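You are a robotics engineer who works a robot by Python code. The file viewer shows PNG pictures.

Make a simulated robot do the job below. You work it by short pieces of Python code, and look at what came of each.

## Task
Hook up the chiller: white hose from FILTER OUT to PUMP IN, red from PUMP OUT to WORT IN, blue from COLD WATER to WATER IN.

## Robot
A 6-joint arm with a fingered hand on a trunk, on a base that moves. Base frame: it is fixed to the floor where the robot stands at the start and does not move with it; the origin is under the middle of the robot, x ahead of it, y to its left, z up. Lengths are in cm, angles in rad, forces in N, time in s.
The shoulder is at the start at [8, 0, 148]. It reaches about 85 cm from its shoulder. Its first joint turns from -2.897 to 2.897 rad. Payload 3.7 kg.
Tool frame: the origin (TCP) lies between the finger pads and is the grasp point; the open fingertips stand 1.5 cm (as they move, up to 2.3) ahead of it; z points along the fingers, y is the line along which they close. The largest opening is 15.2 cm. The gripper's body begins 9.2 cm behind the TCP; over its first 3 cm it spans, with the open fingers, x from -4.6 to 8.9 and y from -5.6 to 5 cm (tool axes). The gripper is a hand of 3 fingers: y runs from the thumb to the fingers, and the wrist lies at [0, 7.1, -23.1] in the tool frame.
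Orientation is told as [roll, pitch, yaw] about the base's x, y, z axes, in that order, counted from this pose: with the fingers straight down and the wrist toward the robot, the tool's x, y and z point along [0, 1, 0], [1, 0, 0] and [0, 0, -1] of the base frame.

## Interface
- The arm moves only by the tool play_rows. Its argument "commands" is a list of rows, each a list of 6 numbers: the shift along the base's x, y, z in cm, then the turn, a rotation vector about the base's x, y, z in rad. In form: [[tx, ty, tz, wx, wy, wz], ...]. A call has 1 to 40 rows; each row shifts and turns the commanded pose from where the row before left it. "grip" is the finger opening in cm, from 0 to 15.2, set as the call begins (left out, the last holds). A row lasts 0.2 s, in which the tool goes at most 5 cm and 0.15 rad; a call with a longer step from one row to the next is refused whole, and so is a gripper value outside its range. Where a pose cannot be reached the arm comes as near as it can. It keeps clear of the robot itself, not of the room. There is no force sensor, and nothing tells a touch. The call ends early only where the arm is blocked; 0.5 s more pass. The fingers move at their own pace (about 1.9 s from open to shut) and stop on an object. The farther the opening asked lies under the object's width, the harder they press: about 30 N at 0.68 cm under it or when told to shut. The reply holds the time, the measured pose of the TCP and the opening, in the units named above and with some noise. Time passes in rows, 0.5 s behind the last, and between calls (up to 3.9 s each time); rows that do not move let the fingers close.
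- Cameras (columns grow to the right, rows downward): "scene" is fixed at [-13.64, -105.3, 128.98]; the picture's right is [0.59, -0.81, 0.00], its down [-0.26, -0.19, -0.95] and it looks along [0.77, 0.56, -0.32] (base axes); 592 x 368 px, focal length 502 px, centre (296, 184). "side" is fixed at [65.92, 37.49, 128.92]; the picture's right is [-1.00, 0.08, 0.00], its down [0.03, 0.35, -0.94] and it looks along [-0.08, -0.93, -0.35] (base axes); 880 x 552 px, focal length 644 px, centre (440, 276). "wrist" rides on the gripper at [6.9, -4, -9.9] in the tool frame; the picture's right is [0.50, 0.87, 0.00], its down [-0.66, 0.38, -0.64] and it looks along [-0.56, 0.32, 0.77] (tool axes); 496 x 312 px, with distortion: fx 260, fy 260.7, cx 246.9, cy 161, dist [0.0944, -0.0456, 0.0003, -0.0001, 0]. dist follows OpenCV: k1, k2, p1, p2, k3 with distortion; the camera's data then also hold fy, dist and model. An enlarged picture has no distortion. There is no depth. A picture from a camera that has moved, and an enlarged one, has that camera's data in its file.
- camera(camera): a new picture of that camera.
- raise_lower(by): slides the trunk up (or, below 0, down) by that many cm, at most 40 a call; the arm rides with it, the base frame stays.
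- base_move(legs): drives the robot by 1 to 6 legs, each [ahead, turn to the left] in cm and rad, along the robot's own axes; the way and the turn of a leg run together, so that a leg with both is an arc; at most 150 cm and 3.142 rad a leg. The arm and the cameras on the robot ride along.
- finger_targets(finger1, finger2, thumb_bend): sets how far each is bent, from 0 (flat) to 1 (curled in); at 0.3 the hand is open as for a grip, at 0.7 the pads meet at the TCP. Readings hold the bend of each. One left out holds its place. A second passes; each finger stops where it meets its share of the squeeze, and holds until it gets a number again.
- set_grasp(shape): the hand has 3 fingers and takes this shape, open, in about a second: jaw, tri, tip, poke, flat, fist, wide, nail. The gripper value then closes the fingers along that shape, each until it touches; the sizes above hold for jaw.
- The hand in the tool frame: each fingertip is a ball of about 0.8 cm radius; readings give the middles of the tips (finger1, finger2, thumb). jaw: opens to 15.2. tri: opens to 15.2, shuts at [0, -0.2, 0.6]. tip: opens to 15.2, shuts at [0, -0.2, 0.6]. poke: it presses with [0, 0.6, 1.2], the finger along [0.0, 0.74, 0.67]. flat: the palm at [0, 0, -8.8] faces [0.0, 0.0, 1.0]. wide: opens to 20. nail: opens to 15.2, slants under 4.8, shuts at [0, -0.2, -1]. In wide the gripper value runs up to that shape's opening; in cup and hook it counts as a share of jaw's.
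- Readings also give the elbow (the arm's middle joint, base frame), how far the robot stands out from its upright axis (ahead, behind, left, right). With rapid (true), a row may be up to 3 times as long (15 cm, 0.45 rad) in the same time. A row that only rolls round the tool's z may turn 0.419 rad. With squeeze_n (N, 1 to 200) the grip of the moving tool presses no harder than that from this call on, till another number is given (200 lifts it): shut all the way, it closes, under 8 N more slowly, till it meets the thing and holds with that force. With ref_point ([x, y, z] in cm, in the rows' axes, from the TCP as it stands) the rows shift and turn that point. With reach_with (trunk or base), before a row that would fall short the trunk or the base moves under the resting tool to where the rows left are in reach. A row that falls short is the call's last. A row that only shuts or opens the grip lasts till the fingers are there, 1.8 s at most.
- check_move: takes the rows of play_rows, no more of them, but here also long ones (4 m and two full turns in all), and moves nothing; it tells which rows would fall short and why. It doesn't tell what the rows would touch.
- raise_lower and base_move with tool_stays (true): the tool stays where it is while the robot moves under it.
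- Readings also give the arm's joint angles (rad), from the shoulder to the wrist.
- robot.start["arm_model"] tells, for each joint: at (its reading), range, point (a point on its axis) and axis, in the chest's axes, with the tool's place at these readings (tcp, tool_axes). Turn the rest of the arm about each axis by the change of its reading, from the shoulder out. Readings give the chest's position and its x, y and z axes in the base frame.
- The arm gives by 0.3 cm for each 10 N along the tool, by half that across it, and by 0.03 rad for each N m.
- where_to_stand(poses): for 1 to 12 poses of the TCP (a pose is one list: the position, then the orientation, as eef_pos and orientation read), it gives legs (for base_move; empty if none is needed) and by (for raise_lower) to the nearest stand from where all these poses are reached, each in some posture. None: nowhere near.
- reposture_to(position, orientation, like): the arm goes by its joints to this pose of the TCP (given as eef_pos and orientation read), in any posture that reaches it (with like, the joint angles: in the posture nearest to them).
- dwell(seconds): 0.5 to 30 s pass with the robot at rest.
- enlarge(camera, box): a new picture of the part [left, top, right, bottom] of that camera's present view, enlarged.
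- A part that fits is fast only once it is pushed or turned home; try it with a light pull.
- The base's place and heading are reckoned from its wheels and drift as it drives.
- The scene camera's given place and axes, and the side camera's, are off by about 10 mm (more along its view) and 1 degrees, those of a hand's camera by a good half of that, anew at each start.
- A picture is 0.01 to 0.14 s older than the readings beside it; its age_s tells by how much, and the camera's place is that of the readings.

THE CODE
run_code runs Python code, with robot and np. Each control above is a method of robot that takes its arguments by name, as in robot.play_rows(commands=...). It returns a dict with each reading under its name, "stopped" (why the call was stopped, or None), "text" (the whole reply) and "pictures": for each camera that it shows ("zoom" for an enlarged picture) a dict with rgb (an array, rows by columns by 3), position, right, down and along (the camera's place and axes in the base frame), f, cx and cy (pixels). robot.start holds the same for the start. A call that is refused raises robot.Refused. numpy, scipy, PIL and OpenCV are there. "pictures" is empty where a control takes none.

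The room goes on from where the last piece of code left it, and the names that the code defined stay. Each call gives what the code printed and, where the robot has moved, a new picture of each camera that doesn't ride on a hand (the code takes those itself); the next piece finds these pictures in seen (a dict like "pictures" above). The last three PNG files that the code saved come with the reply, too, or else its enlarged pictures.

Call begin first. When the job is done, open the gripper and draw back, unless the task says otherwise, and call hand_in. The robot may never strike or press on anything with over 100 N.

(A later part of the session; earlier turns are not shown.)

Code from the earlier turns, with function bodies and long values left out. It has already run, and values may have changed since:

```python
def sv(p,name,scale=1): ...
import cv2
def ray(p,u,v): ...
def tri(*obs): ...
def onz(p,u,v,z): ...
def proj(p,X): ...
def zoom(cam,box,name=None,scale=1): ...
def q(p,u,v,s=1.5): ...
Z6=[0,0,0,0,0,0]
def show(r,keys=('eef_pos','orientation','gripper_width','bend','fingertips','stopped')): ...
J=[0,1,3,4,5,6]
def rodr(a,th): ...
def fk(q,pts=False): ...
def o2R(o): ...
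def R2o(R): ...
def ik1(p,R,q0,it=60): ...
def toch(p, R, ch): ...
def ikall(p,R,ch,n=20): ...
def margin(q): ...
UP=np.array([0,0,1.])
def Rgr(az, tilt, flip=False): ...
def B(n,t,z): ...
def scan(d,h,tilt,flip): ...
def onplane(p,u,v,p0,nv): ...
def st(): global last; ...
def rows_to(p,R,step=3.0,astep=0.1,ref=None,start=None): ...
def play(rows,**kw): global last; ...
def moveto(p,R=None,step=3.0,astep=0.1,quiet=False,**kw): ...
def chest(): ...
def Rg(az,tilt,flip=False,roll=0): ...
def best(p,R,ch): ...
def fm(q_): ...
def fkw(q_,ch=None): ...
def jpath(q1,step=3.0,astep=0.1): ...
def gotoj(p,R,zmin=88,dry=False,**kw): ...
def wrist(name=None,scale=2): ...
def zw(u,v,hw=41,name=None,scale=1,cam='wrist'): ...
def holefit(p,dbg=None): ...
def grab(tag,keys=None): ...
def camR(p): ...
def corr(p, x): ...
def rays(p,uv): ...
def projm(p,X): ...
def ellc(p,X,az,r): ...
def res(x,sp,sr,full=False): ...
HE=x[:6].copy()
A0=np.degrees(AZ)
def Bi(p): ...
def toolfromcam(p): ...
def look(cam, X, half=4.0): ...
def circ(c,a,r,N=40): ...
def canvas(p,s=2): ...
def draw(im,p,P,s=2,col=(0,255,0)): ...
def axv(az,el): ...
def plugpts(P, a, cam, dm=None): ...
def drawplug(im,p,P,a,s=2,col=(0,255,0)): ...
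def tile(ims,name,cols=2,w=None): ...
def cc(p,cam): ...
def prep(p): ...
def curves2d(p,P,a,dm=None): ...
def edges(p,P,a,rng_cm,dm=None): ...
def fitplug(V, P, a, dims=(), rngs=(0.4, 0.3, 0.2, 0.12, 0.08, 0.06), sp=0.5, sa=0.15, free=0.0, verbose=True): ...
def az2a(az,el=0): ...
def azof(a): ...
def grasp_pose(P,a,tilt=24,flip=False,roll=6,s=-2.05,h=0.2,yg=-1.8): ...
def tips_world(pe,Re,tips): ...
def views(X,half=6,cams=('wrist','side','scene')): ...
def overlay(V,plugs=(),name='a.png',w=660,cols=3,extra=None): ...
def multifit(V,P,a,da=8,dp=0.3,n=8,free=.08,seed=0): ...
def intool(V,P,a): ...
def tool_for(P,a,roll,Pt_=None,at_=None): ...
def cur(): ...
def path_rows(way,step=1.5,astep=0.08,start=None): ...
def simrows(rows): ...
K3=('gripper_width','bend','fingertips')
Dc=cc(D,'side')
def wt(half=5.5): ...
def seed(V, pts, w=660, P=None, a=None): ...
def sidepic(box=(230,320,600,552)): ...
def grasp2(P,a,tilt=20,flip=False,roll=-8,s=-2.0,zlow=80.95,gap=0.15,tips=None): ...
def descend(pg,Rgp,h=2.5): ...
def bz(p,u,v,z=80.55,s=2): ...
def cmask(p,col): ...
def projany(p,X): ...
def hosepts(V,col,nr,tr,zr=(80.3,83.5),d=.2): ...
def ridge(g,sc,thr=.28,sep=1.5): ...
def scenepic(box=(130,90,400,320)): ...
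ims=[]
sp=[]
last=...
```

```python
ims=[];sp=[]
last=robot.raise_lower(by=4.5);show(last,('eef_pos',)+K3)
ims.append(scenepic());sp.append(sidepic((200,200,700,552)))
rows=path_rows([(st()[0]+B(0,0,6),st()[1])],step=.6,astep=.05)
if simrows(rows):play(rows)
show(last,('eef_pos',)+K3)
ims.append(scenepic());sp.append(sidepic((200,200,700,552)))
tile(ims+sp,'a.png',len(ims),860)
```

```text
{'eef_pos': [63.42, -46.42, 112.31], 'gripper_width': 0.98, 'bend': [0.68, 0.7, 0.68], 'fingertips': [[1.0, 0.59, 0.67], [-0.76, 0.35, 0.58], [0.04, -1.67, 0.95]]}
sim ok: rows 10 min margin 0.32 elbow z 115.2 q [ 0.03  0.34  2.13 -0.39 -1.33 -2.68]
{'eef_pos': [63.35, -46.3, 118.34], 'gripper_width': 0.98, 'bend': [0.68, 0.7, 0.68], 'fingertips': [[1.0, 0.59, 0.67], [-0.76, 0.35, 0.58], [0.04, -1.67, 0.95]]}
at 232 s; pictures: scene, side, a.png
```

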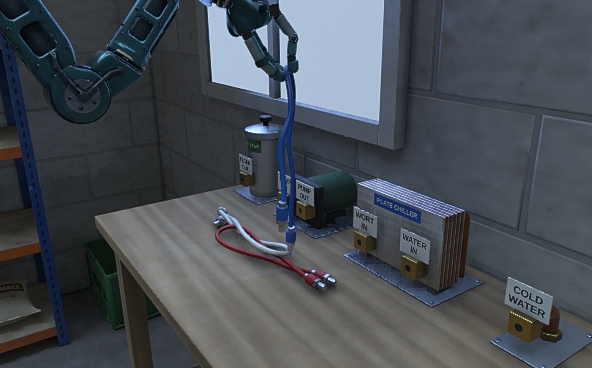

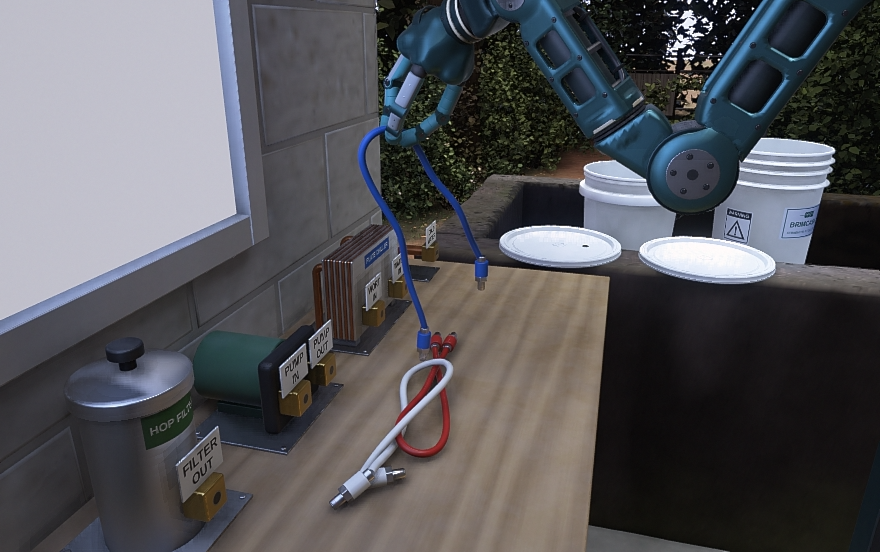

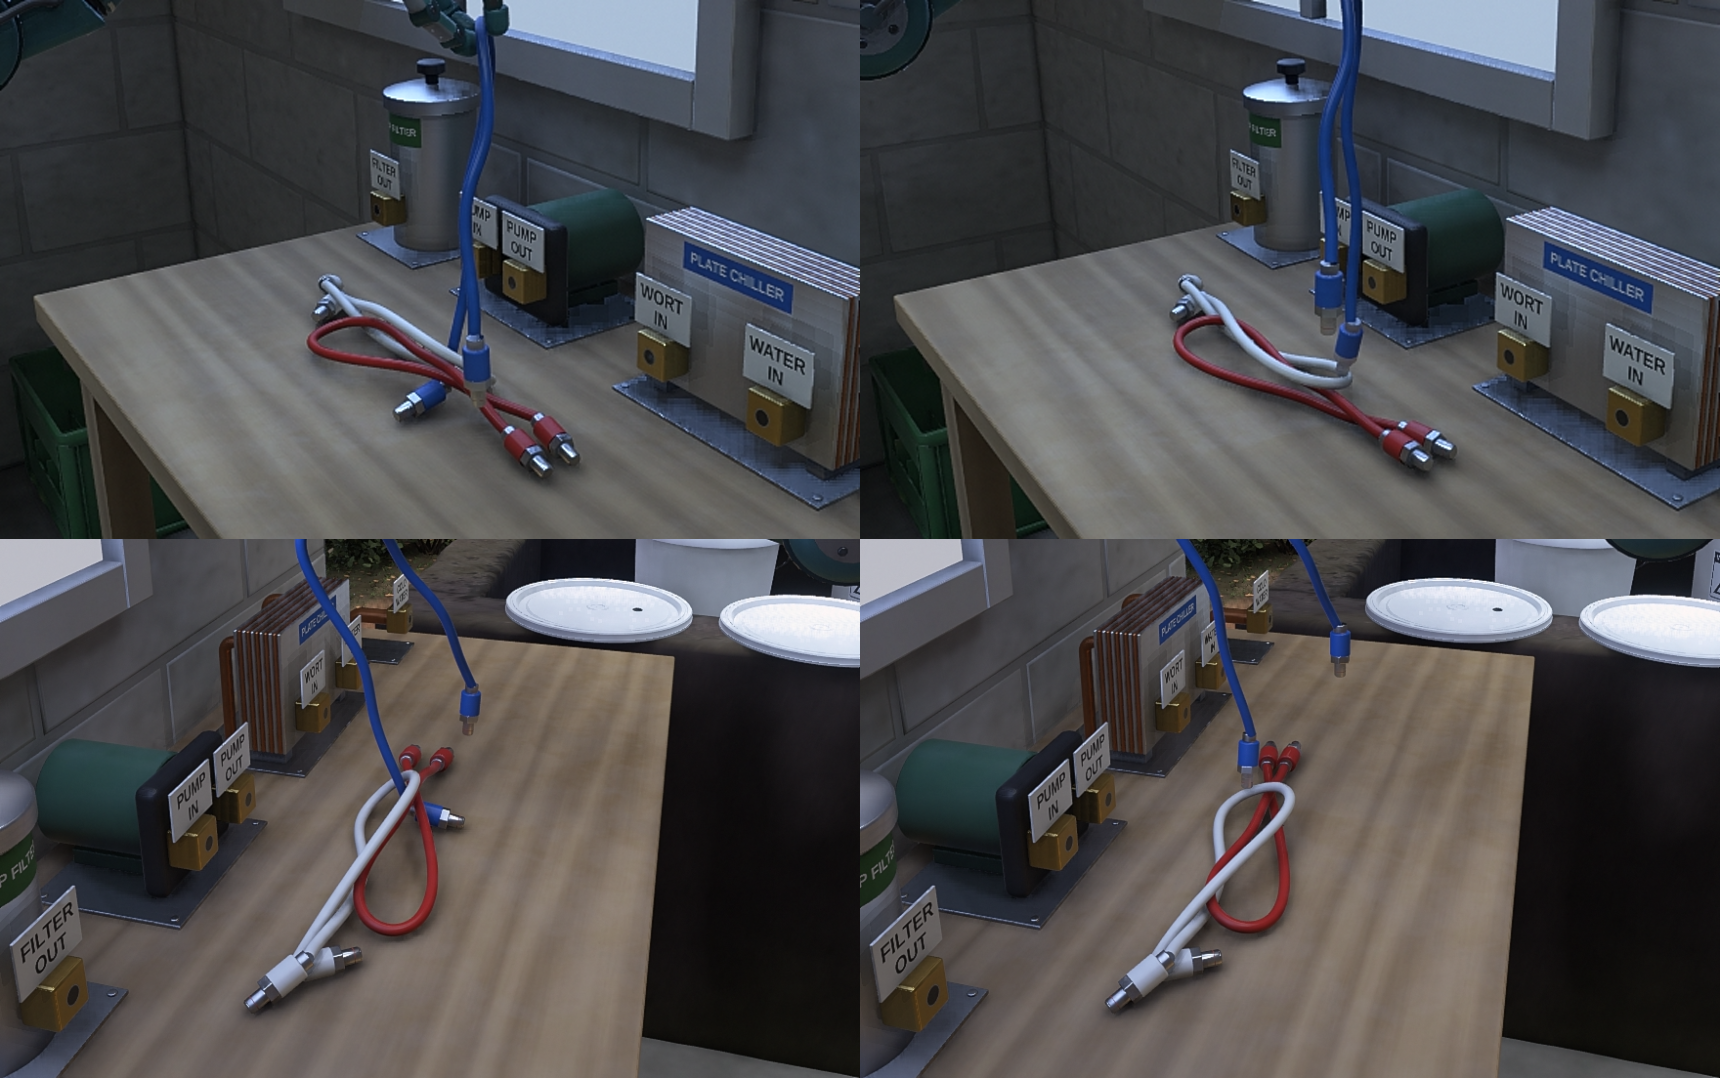

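```python
print(chest(),Bi(st()[0]))
plan=[(75,-35,118,20,12,-22,147.5),(74,-49,118,-10,14,-15,147.5),(70,-53,112,-25,14,-12,141.5),(64,-58,107,-40,14,-8,138.5),(59,-63,101,-55,14,-4,135.5),(55,-67,93,-65,14,0,131.5),(53,-69,86,-70,14,0,129.5),(52.5,-69.5,82.2,-70,14,0,129.5)]
for n_,t_,z_,az,ti,ro,cz in plan:
    q_=best(B(n_,t_,z_),Rg(A0+az,ti,0,ro),(*chest()[:3],cz));print(fm(q_),None if q_ is None else q_[J])
for uv in [(609,277),(440,261)]: print('edge side',Bi(onz(Dc,*uv,80.1)))
```

```text
(10.98, -20.17, np.float64(-0.35201749577921776), 147.46) [ 75.5  -21.39 118.34]
0.51(j5) [ 0.19  0.53  1.85 -0.74 -1.5  -2.37]
0.43(j5) [ 0.43  0.78  1.41 -0.84 -1.58 -2.04]
0.31(j5) [ 0.52  0.82  1.34 -0.88 -1.7  -1.92]
0.24(j5) [ 0.66  0.82  1.28 -0.87 -1.77 -1.79]
0.23(j5) [ 0.8   0.86  1.1  -0.82 -1.78 -1.58]
0.32(j5) [ 0.92  0.91  0.88 -0.74 -1.69 -1.39]
0.43(j3) [ 0.96  1.01  0.46 -0.74 -1.49 -1.15]
  -   None
edge side [ 47.34 -79.54  80.1 ]
edge side [ 86.03 -79.74  80.1 ]
at 232 s; pictures: none, as the robot has not moved
```

```python
def leg(n_,t_,z_,az,ti,ro,cz,step=1.2,astep=.06):
    global last
    dz=cz-chest()[3]
    rows=path_rows([(B(n_,t_,z_-dz),Rg(A0+az,ti,0,ro))],step=step,astep=astep)
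    if not simrows(rows):return False
    play(rows)
    if abs(dz)>.5:last=robot.raise_lower(by=float(dz))
    show(last,('eef_pos','gripper_width','stopped'));return True
ims=[];sp=[]
for i,pl in enumerate(plan[:4]):
    if not leg(*pl):break
    if i>=2:ims.append(scenepic((200,120,560,368)));sp.append(sidepic((300,150,700,420)))
tile(ims+sp,'a.png',len(ims),760)
```

```text
sim ok: rows 12 min margin 0.35 elbow z 116.6 q [ 0.19  0.52  1.86 -0.74 -1.49 -2.38]
{'eef_pos': [58.02, -59.07, 117.9], 'gripper_width': 0.98, 'stopped': None}
sim ok: rows 12 min margin 0.43 elbow z 120.0 q [ 0.43  0.77  1.41 -0.83 -1.57 -2.04]
{'eef_pos': [52.44, -71.59, 117.88], 'gripper_width': 0.99, 'stopped': None}
sim ok: rows 5 min margin 0.31 elbow z 125.6 q [ 0.51  0.82  1.33 -0.88 -1.69 -1.91]
{'eef_pos': [47.39, -74.03, 111.88], 'gripper_width': 1.0, 'stopped': None}
sim ok: rows 7 min margin 0.24 elbow z 120.6 q [ 0.65  0.82  1.28 -0.87 -1.77 -1.78]
{'eef_pos': [39.77, -76.63, 106.93], 'gripper_width': 0.98, 'stopped': None}
at 249 s; pictures: scene, side, a.png
```

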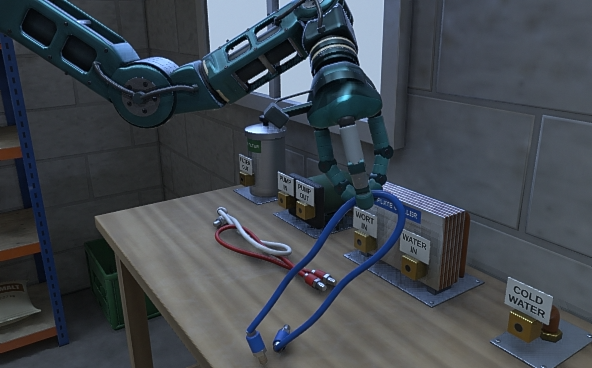

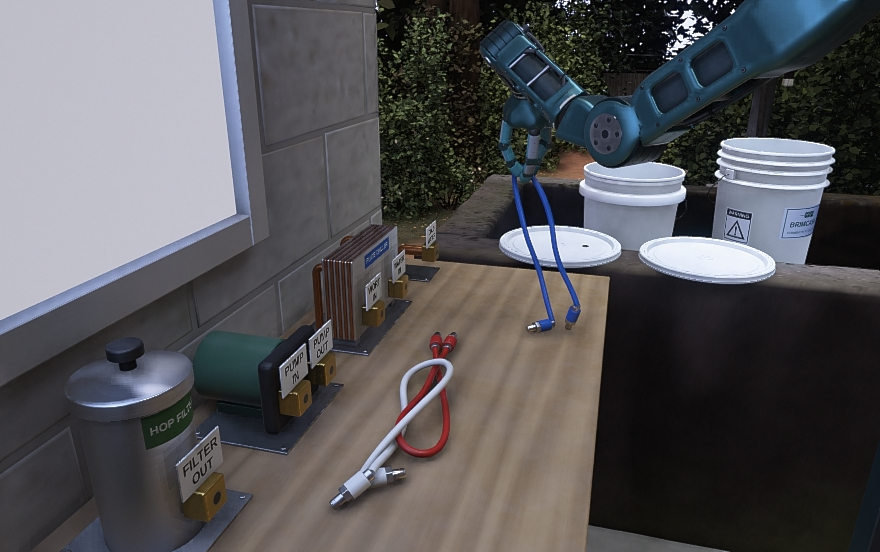

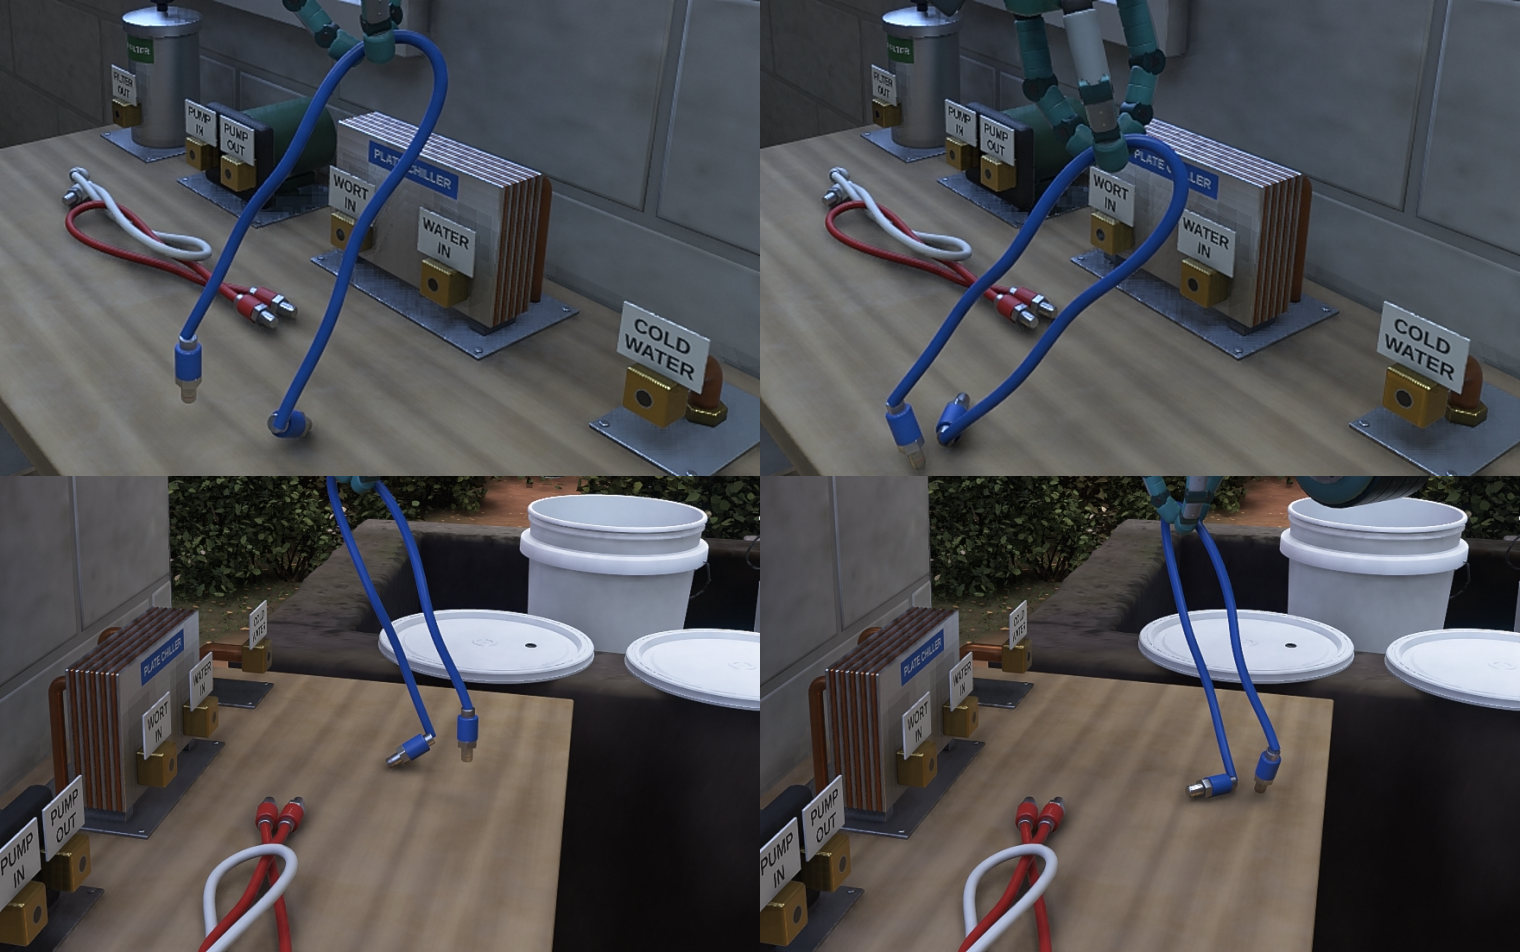

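```python
plan=[(65,-60,105,-58,14,5,134),(64,-63,99,-68,14,10,128),(62,-66,92,-72,14,8,124),(61,-67,86,-72,12,4,122),(60.5,-67.5,82.2,-72,12,0,121)]
for n_,t_,z_,az,ti,ro,cz in plan:
    q_=best(B(n_,t_,z_),Rg(A0+az,ti,0,ro),(*chest()[:3],cz));print(fm(q_),None if q_ is None else q_[J])
```

```text
0.08(j5) [ 0.74  1.01  1.04 -0.7  -1.93 -1.49]
0.09(j5) [ 0.81  1.09  0.88 -0.61 -1.92 -1.32]
0.23(j5) [ 0.86  1.15  0.63 -0.61 -1.78 -1.19]
  -   None
  -   None
at 249 s; pictures: none, as the robot has not moved
```

```python
plan=[(70,-59,106,-38,22,0,135),(73,-62,100,-32,30,5,129),(74,-64,93,-32,34,5,124),(74,-65,87,-34,36,0,120),(74,-65,84,-34,36,0,118)]
for n_,t_,z_,az,ti,ro,cz in plan:
    q_=best(B(n_,t_,z_),Rg(A0+az,ti,0,ro),(*chest()[:3],cz));print(fm(q_),None if q_ is None else (q_[J],(fk(q_,True)[2][2][2]+cz).round(1)))
ims=[];sp=[]
for i,pl in enumerate(plan[:3]):
    if not leg(*pl):break
    if i>=1:ims.append(scenepic((200,120,560,368)));sp.append(sidepic((300,150,700,420)))
tile(ims+sp,'a.png',len(ims),760)
```

```text
0.32(j5) (array([ 0.67,  0.92,  1.18, -0.7 , -1.68, -1.67]), np.float64(117.1))
0.53(j5) (array([ 0.73,  0.94,  1.1 , -0.54, -1.47, -1.63]), np.float64(111.8))
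0.69(j5) (array([ 0.75,  0.94,  1.  , -0.54, -1.32, -1.54]), np.float64(106.6))
0.78(j5) (array([ 0.72,  0.91,  0.94, -0.66, -1.23, -1.44]), np.float64(101.8))
0.80(j5) (array([ 0.72,  0.9 ,  0.92, -0.67, -1.2 , -1.42]), np.float64(99.6))
sim ok: rows 6 min margin 0.25 elbow z 118.4 q [ 0.67  0.92  1.18 -0.7  -1.68 -1.67]
{'eef_pos': [45.08, -79.78, 105.92], 'gripper_width': 0.97, 'stopped': None}
sim ok: rows 4 min margin 0.37 elbow z 117.4 q [ 0.73  0.95  1.09 -0.54 -1.47 -1.63]
{'eef_pos': [46.99, -83.51, 100.01], 'gripper_width': 0.95, 'stopped': None}
sim ok: rows 3 min margin 0.58 elbow z 111.4 q [ 0.75  0.93  1.01 -0.54 -1.32 -1.55]
{'eef_pos': [47.34, -85.66, 92.99], 'gripper_width': 0.81, 'stopped': None}
at 257 s; pictures: scene, side, a.png
```

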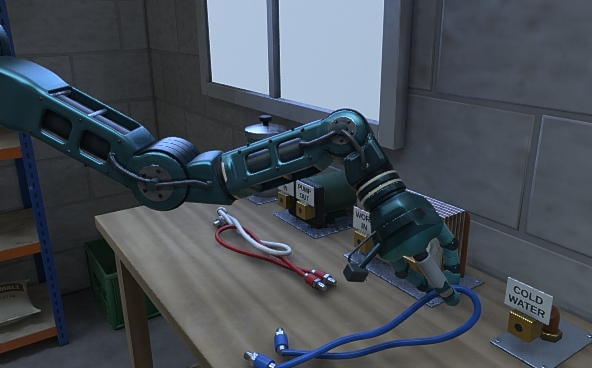

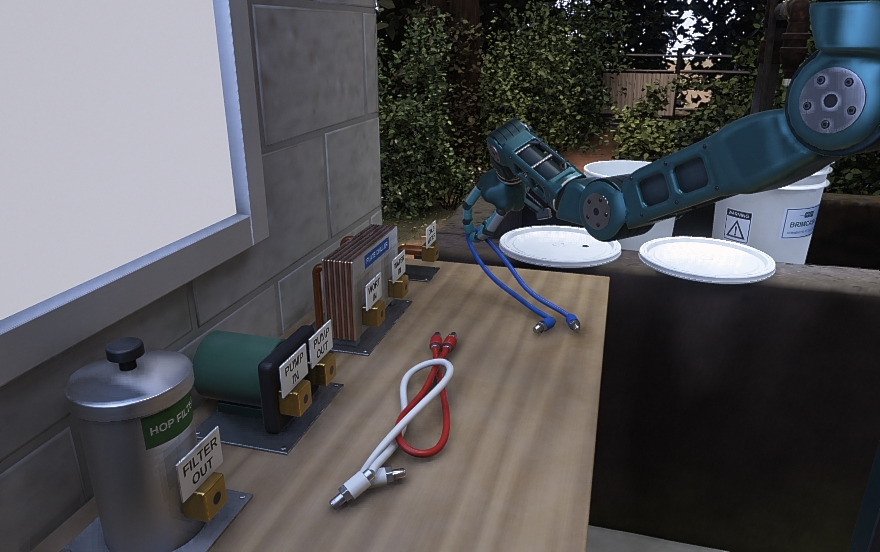

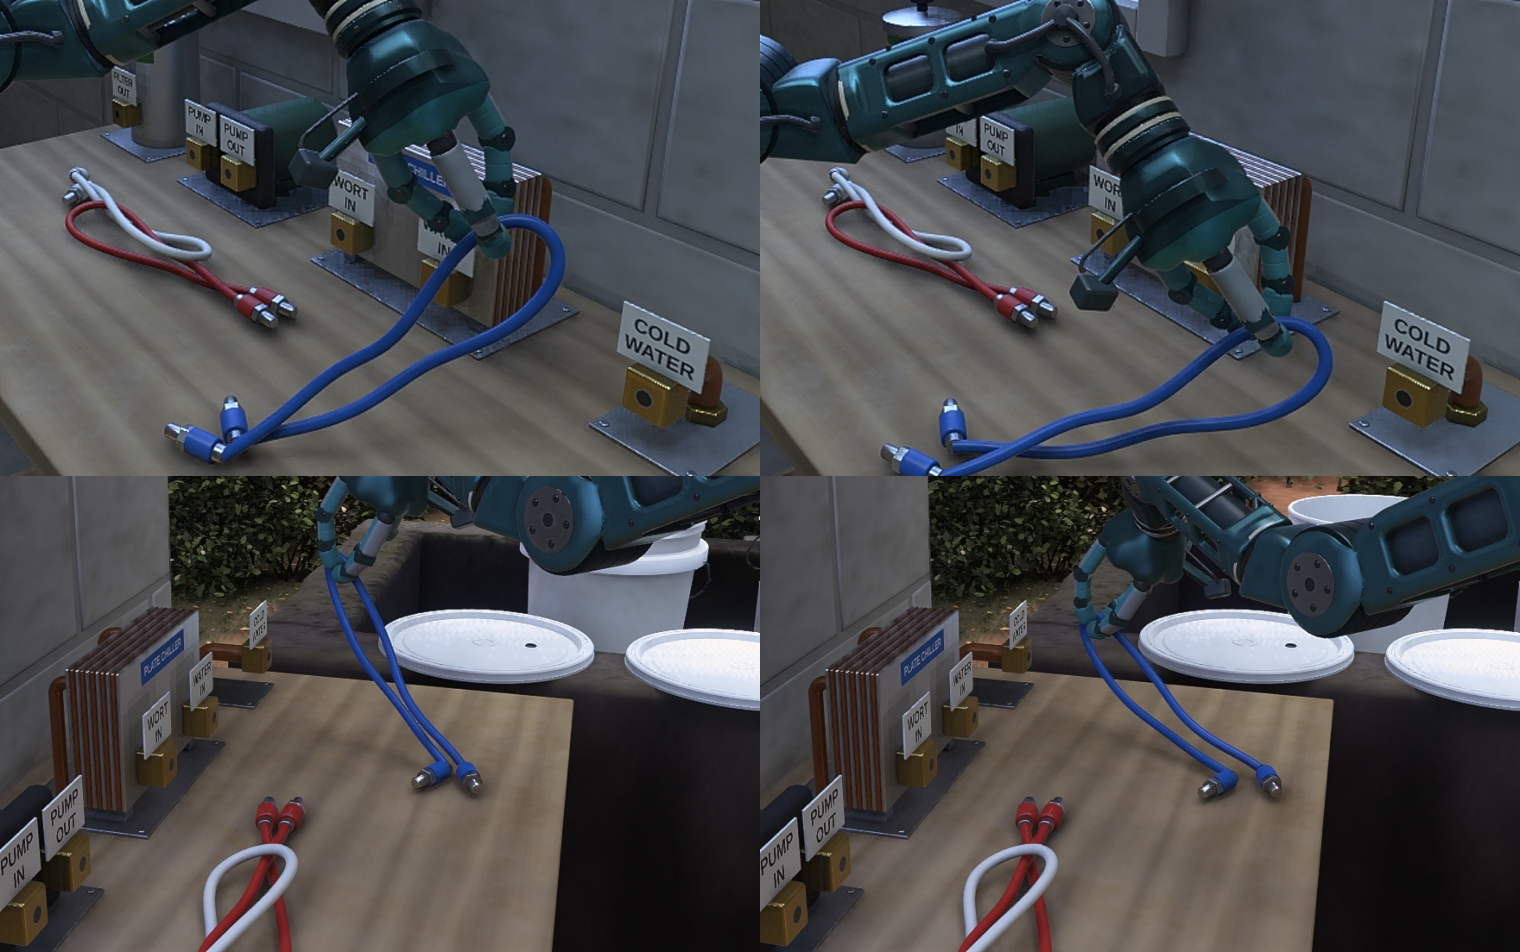

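```python
ims=[];sp=[]
for pl in [(75.5,-66,88,-36,32,5,121),(76,-67,84,-38,28,5,118)]:
    if not leg(*pl):break
    ims.append(scenepic((260,200,560,368)));sp.append(sidepic((380,200,640,370)))
tile(ims+sp,'a.png',len(ims),760)
```

```text
sim ok: rows 3 min margin 0.49 elbow z 108.3 q [ 0.74  1.13  0.53 -0.63 -1.15 -1.33]
{'eef_pos': [48.0, -88.11, 88.08], 'gripper_width': 0.8, 'stopped': None}
IK fails at [ 75.94 -66.51  87.48] [ 0.73  1.42  0.03 -0.74 -0.89 -1.09]
at 260 s; pictures: scene, side, a.png
```

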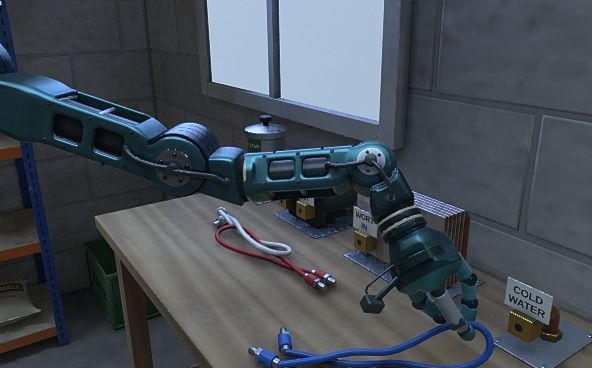

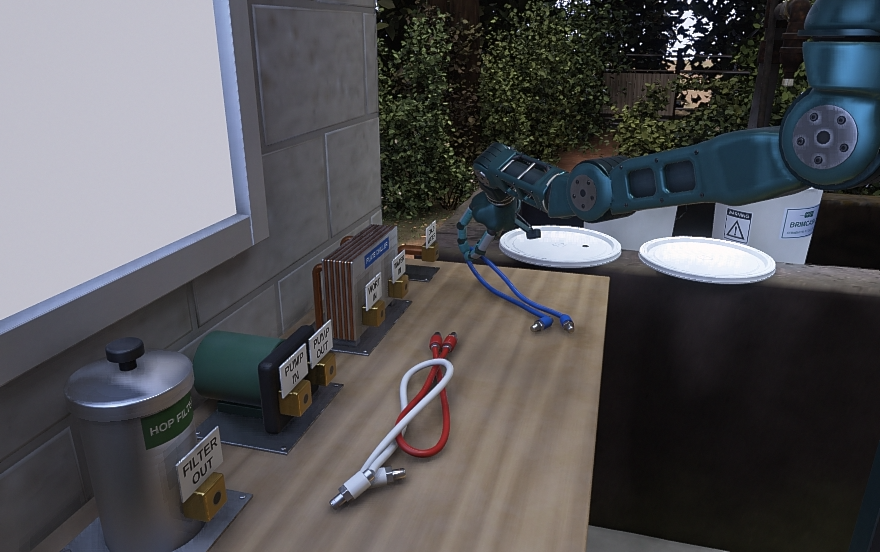

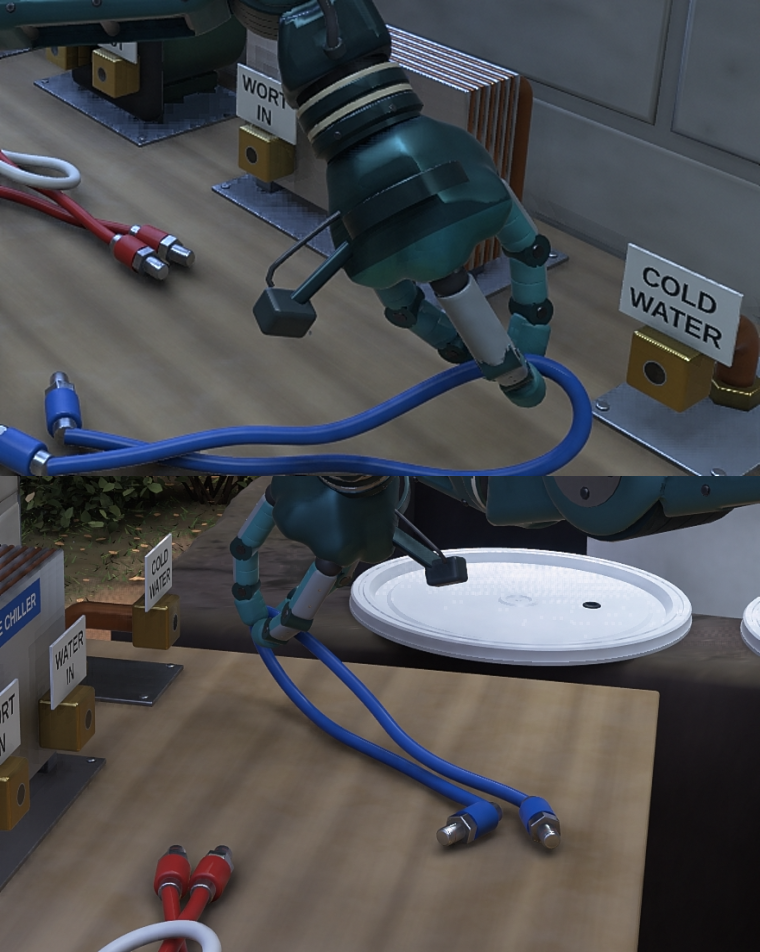

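```python
leg(73,-67.5,85,-38,30,5,118)
leg(71.5,-68.5,82.5,-38,28,5,116)
last=robot.finger_targets(thumb_bend=0.5);show(last,K3)
a_=scenepic((260,200,560,368));b_=sidepic((380,200,640,370))
last=robot.raise_lower(by=9)
tile([a_,b_,canvas(wrist()),sidepic((380,200,640,370))],'a.png',2,760)
```

```text
sim ok: rows 3 min margin 0.46 elbow z 109.2 q [ 0.77  1.15  0.5  -0.62 -1.17 -1.36]
{'eef_pos': [45.06, -88.81, 85.34], 'gripper_width': 0.8, 'stopped': None}
sim ok: rows 2 min margin 0.40 elbow z 106.8 q [ 0.8   1.17  0.43 -0.62 -1.15 -1.38]
{'eef_pos': [43.12, -89.11, 82.19], 'gripper_width': 0.79, 'stopped': None}
{'gripper_width': 3.69, 'bend': [0.69, 0.7, 0.5], 'fingertips': [[0.73, 0.47, 0.64], [-0.69, 0.44, 0.56], [0.04, -4.67, 0.67]]}
at 267 s; pictures: scene, side, a.png
```

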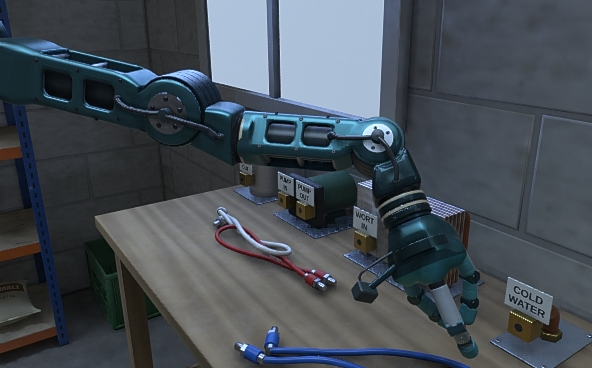

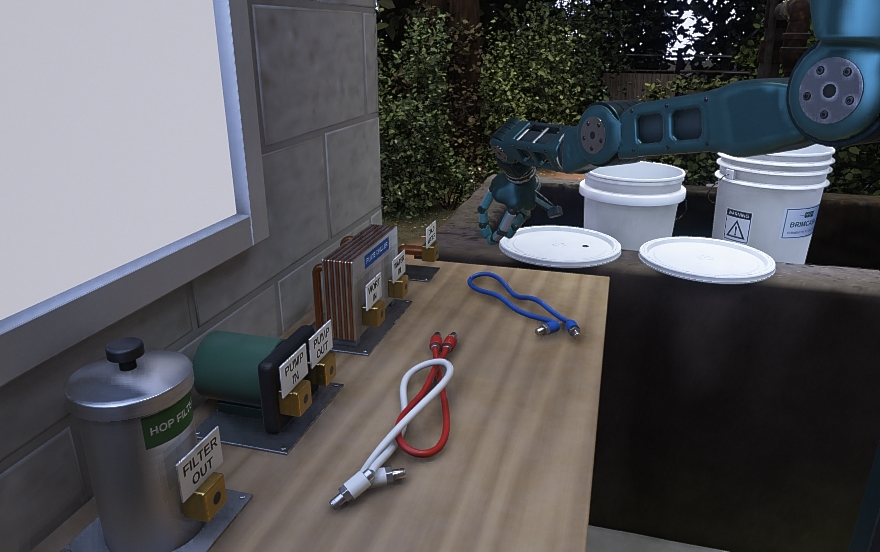

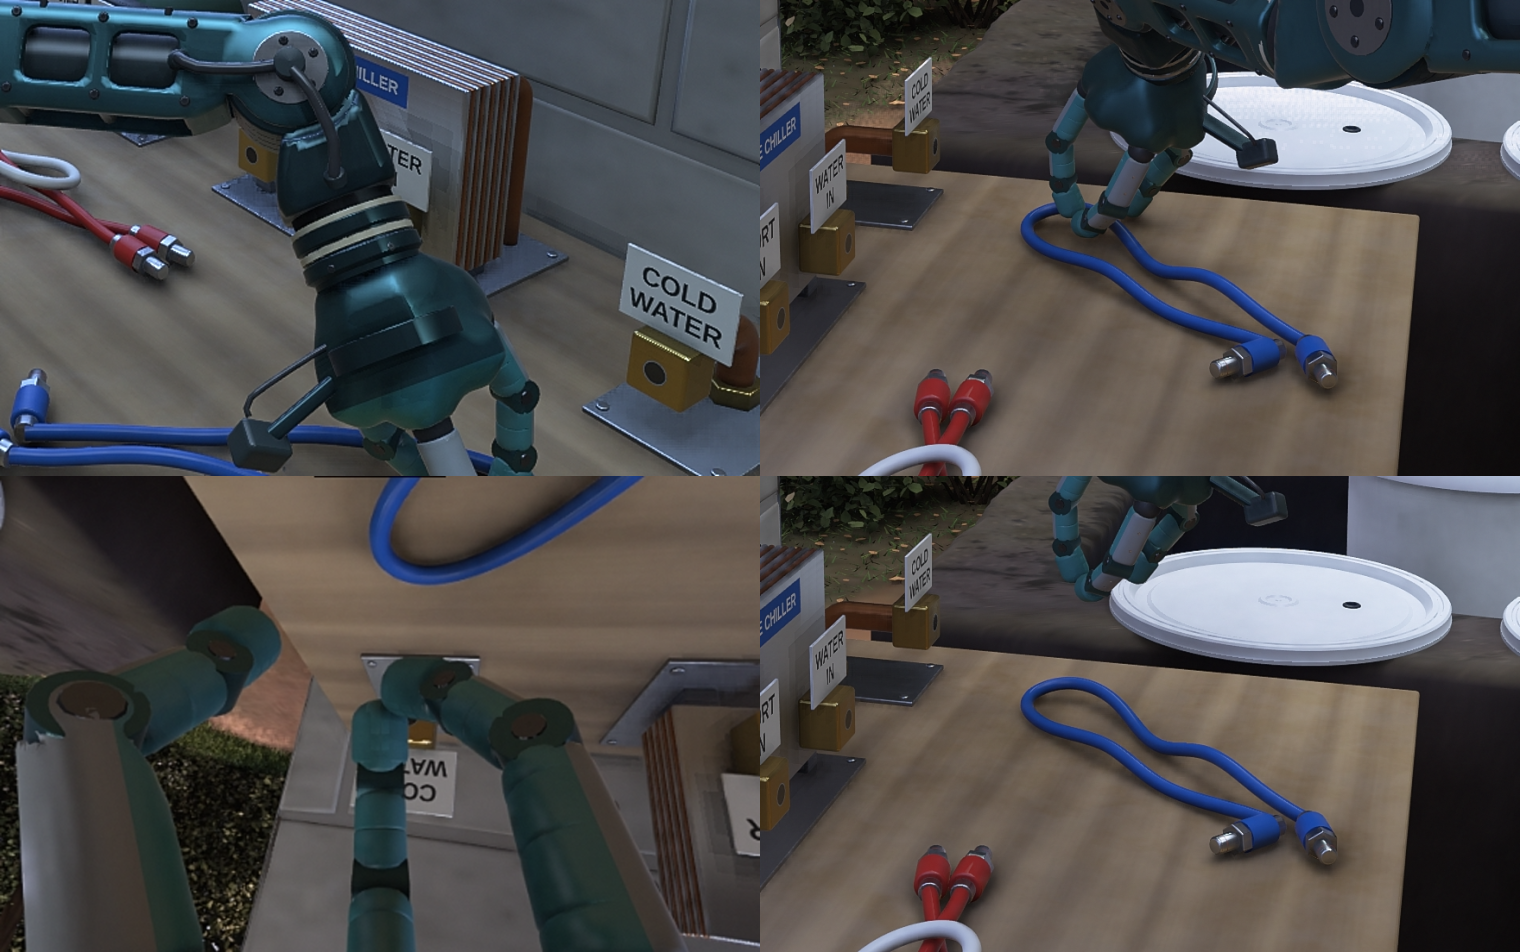

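```python
last=robot.raise_lower(by=12)
play([Z6],grip=15.2)
gotoj(B(66,-16,101),Rg(A0+65,-8,0,-15),zmin=95)
w=wrist();wc=corr(w,HE)
tile([canvas(w),canvas(zoom('side',[300,320,500,520]),1),canvas(zoom('scene',[200,195,350,300]),1),canvas(look('wrist',B(70,-14,81),12))],'a.png',2,940)
```

```text
jpath 24 min z 99.2 max n 81.2 q [-0.23  0.23  2.16 -0.64 -1.59 -2.79]
at [ 56.33 -37.96 100.96] err [ 0.01 -0.01 -0.04] aerr [-0.0, 0.003, 0.0] q [-0.236, 0.227, 0.0, 2.162, -0.637, -1.597, -2.793] chz 136.96
at 275 s; pictures: scene, side, a.png
```

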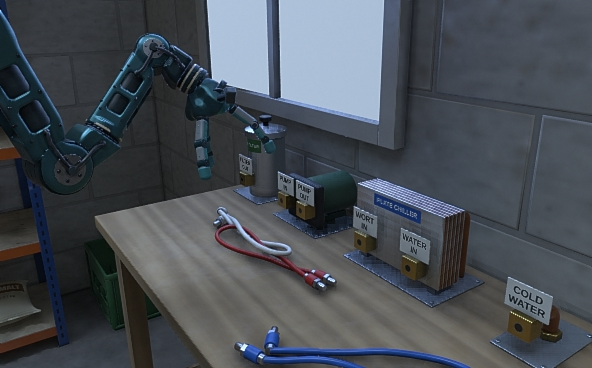

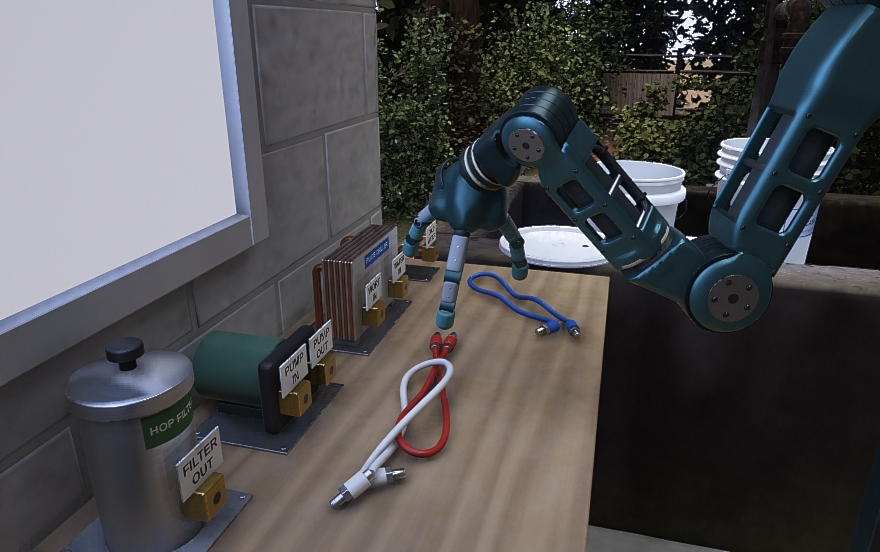

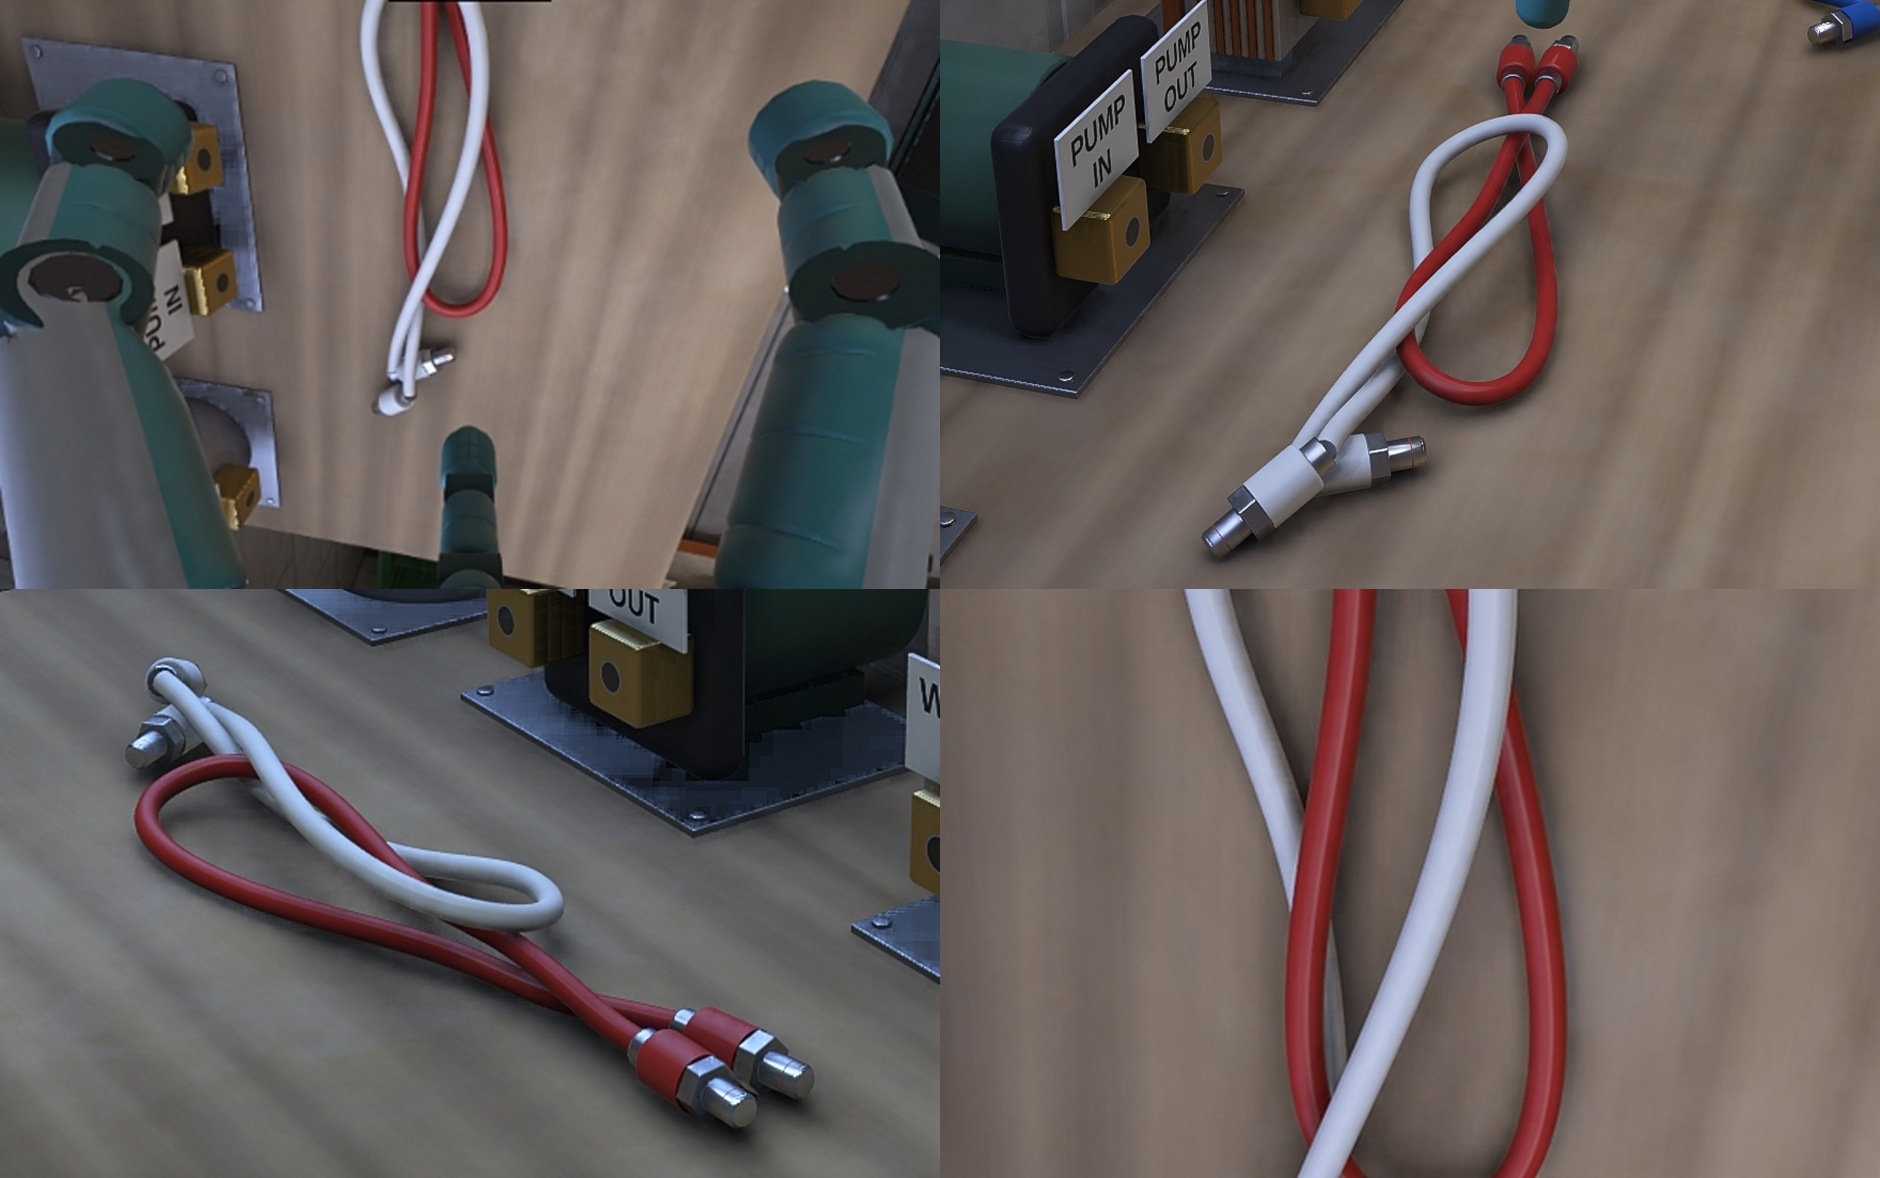

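```python
V=views(B(70,-6,81),11)
g,sc=hosepts(V,'red',(62,78),(-14,2),zr=(80.3,84));o=ridge(g,sc,.3)
print(o[np.argsort(np.arctan2(o[:,0]-70,o[:,1]+14))])
for n_,t_,az,ti,ro in [(69,-3,0,15,0),(69,-3,-10,15,5),(62,-10,25,15,0),(56,-16,45,15,0),(54,-21,60,15,0),(54,-21,60,10,-10)]:
    print([fm(best(B(n_,t_,82.5),Rg(A0+az,ti,0,ro),(*chest()[:3],cz))) for cz in (130,135,140)])
```

```text
[[ 66.8  -13.    80.3    0.36]
 [ 66.4  -11.4   80.3    0.34]
 [ 66.    -9.8   83.45   0.34]
 [ 66.2   -9.8   80.3    0.31]
 [ 66.    -8.8   81.65   0.3 ]
 [ 68.6   -5.    81.35   0.31]
 [ 70.4   -5.6   81.8    0.33]]
['0.09(j5)', '0.22(j5)', '0.37(j5)']
['0.01(j5)', '0.15(j5)', '0.31(j5)']
['0.35(j5)', '0.50(j5)', '0.65(j5)']
['0.32(j3)', '0.48(j3)', '0.67(j3)']
['0.13(j6)', '0.11(j6)', '0.08(j6)']
['0.22(j6)', '0.25(j6)', '0.28(j6)']
at 275 s; pictures: 561_zoom.png, 562_zoom.png, 563_zoom.png
```

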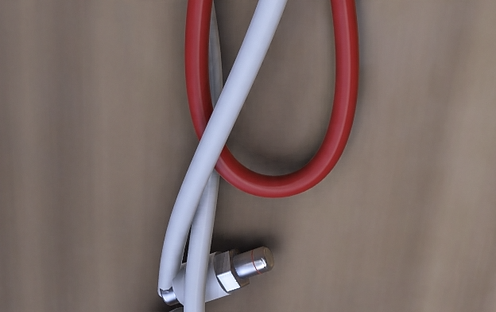

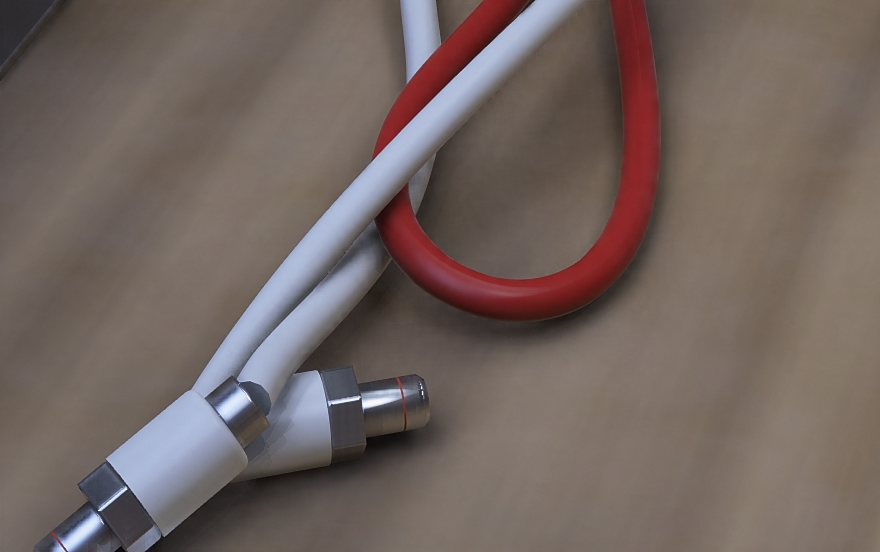

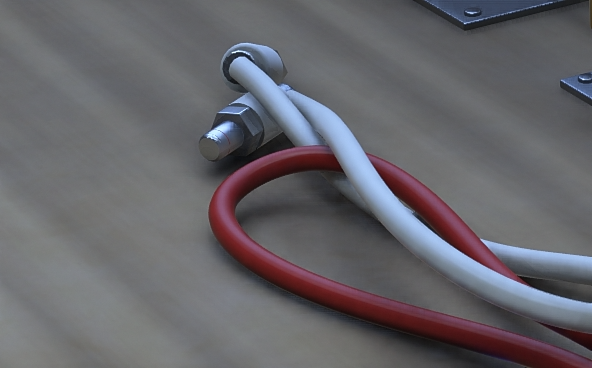

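```python
def cmask(p,col):
    im=cv2.GaussianBlur(np.asarray(p['rgb']).astype(np.float32),(0,0),0.7);R_,G_,B_=im[...,0],im[...,1],im[...,2]
    if col=='blue':m=(B_>1.55*R_)&(B_>1.35*G_)&(B_>40)
    elif col=='red':m=(R_>1.5*G_)&(R_>1.2*B_)&(R_>30)&(G_<1.25*B_)
    else:m=(B_>R_*1.03)&(R_>60)&(B_<1.5*R_)
    return cv2.morphologyEx(m.astype(np.uint8),cv2.MORPH_CLOSE,np.ones((3,3)))
g,sc=hosepts(V,'red',(62,78),(-14,2),zr=(80.5,84));o=ridge(g,sc,.3)
print(o[np.argsort(np.arctan2(o[:,0]-70,o[:,1]+14))])
g,sc=hosepts(V,'white',(66,78),(-14,4),zr=(80.5,84.5));o=ridge(g,sc,.33)
print(o[np.argsort(o[:,1])])
```

```text
[[ 66.6  -12.6   80.5    0.44]
 [ 66.    -9.8   83.5    0.44]
 [ 66.2  -10.    80.5    0.41]
 [ 65.8   -8.8   82.3    0.33]
 [ 66.2   -7.8   80.95   0.42]
 [ 67.6   -5.4   81.25   0.4 ]
 [ 69.2   -5.    81.55   0.47]
 [ 70.6   -5.8   81.85   0.43]
 [ 72.2  -11.2   82.3    0.32]
 [ 72.2  -12.8   82.15   0.38]]
[[ 69.2  -13.    84.4    0.38]
 [ 69.8  -11.2   84.4    0.45]
 [ 70.4   -9.6   84.1    0.46]
 [ 71.    -7.8   83.65   0.43]
 [ 71.6   -5.6   83.5    0.46]
 [ 71.4   -4.2   84.25   0.43]
 [ 72.2   -4.2   82.9    0.46]
 [ 72.8   -2.8   81.1    0.42]
 [ 72.    -2.6   82.45   0.5 ]
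 [ 70.6   -1.2   84.1    0.38]
 [ 73.    -1.2   81.7    0.5 ]
 [ 72.    -0.6   83.65   0.47]
 [ 72.    -0.2   81.1    0.4 ]
 [ 70.8    0.4   82.     0.36]
 [ 72.2    0.6   82.6    0.48]
 [ 71.6    0.8   84.4    0.33]
 [ 73.4    1.4   80.8    0.5 ]
 [ 70.     1.4   83.05   0.33]
 [ 71.8    2.4   83.95   0.33]
 [ 69.8    3.2   84.1    0.33]
 [ 72.2    3.8   83.35   0.33]]
at 275 s; pictures: none, as the robot has not moved
```

```python
def fingers(f,t_):
    global last
    last=robot.finger_targets(finger1=f,finger2=f,thumb_bend=t_)
    for i in range(4):
        b=np.array(last['bend']);last=robot.dwell(seconds=0.5)
        if np.abs(np.array(last['bend'])-b).max()<0.012:break
    show(last,K3)
def hosepose(H,az,ti,ro=0,zlow=80.8,flip=False):
    R=Rg(A0+az,ti,flip,ro);tips=np.array(last['fingertips']);tw=tips@R.T
    p=H-(tw[:2].mean(0)+tw[2])/2;p[2]=zlow-tw[:,2].min();print(tips_world(p,R,tips));return p,R
fingers(0.70,0.58)
H=B(68.0,-5.3,81.3);pb,Rb=hosepose(H,5,12)
gotoj(pb+8*UP,Rb,zmin=88)
descend(pb,Rb,3.0);show(last,K3)
V=views(H+UP,6)
last=robot.finger_targets(thumb_bend=0.72);show(last,K3)
V+=views(H+UP,6);overlay(V,[])
```

```text
{'gripper_width': 2.33, 'bend': [0.69, 0.7, 0.57], 'fingertips': [[0.8, 0.49, 0.69], [-0.8, 0.39, 0.74], [-0.01, -3.3, 0.62]]}
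[[67.05 -3.46 80.8 ]
 [68.63 -3.42 81.08]
 [68.16 -7.16 81.04]]
jpath 12 min z 89.6 max n 67.7 q [-0.44  0.37  1.56 -0.77 -1.91 -1.41]
at [ 61.99 -27.27  89.68] err [-0.16 -0.08  0.04] aerr [-0.001, -0.003, 0.0] q [-0.443, 0.36, 0.0, 1.567, -0.771, -1.909, -1.407] chz 137.01
at [ 62.34 -27.18  84.4 ] err [ 0.19  0.01 -0.24] aerr [0.007, 0.004, -0.003] q [-0.443, 0.351, 0.0, 1.388, -0.73, -1.775, -1.278] chz 137.01
off [0.11 0.06 0.21]
{'gripper_width': 2.33, 'bend': [0.69, 0.7, 0.57], 'fingertips': [[0.8, 0.49, 0.69], [-0.8, 0.39, 0.74], [-0.01, -3.3, 0.62]]}
{'gripper_width': 0.92, 'bend': [0.69, 0.69, 0.68], 'fingertips': [[0.8, 0.49, 0.69], [-0.85, 0.53, 0.8], [0.04, -1.73, 0.96]]}
at 286 s; pictures: scene, side, a.png
```

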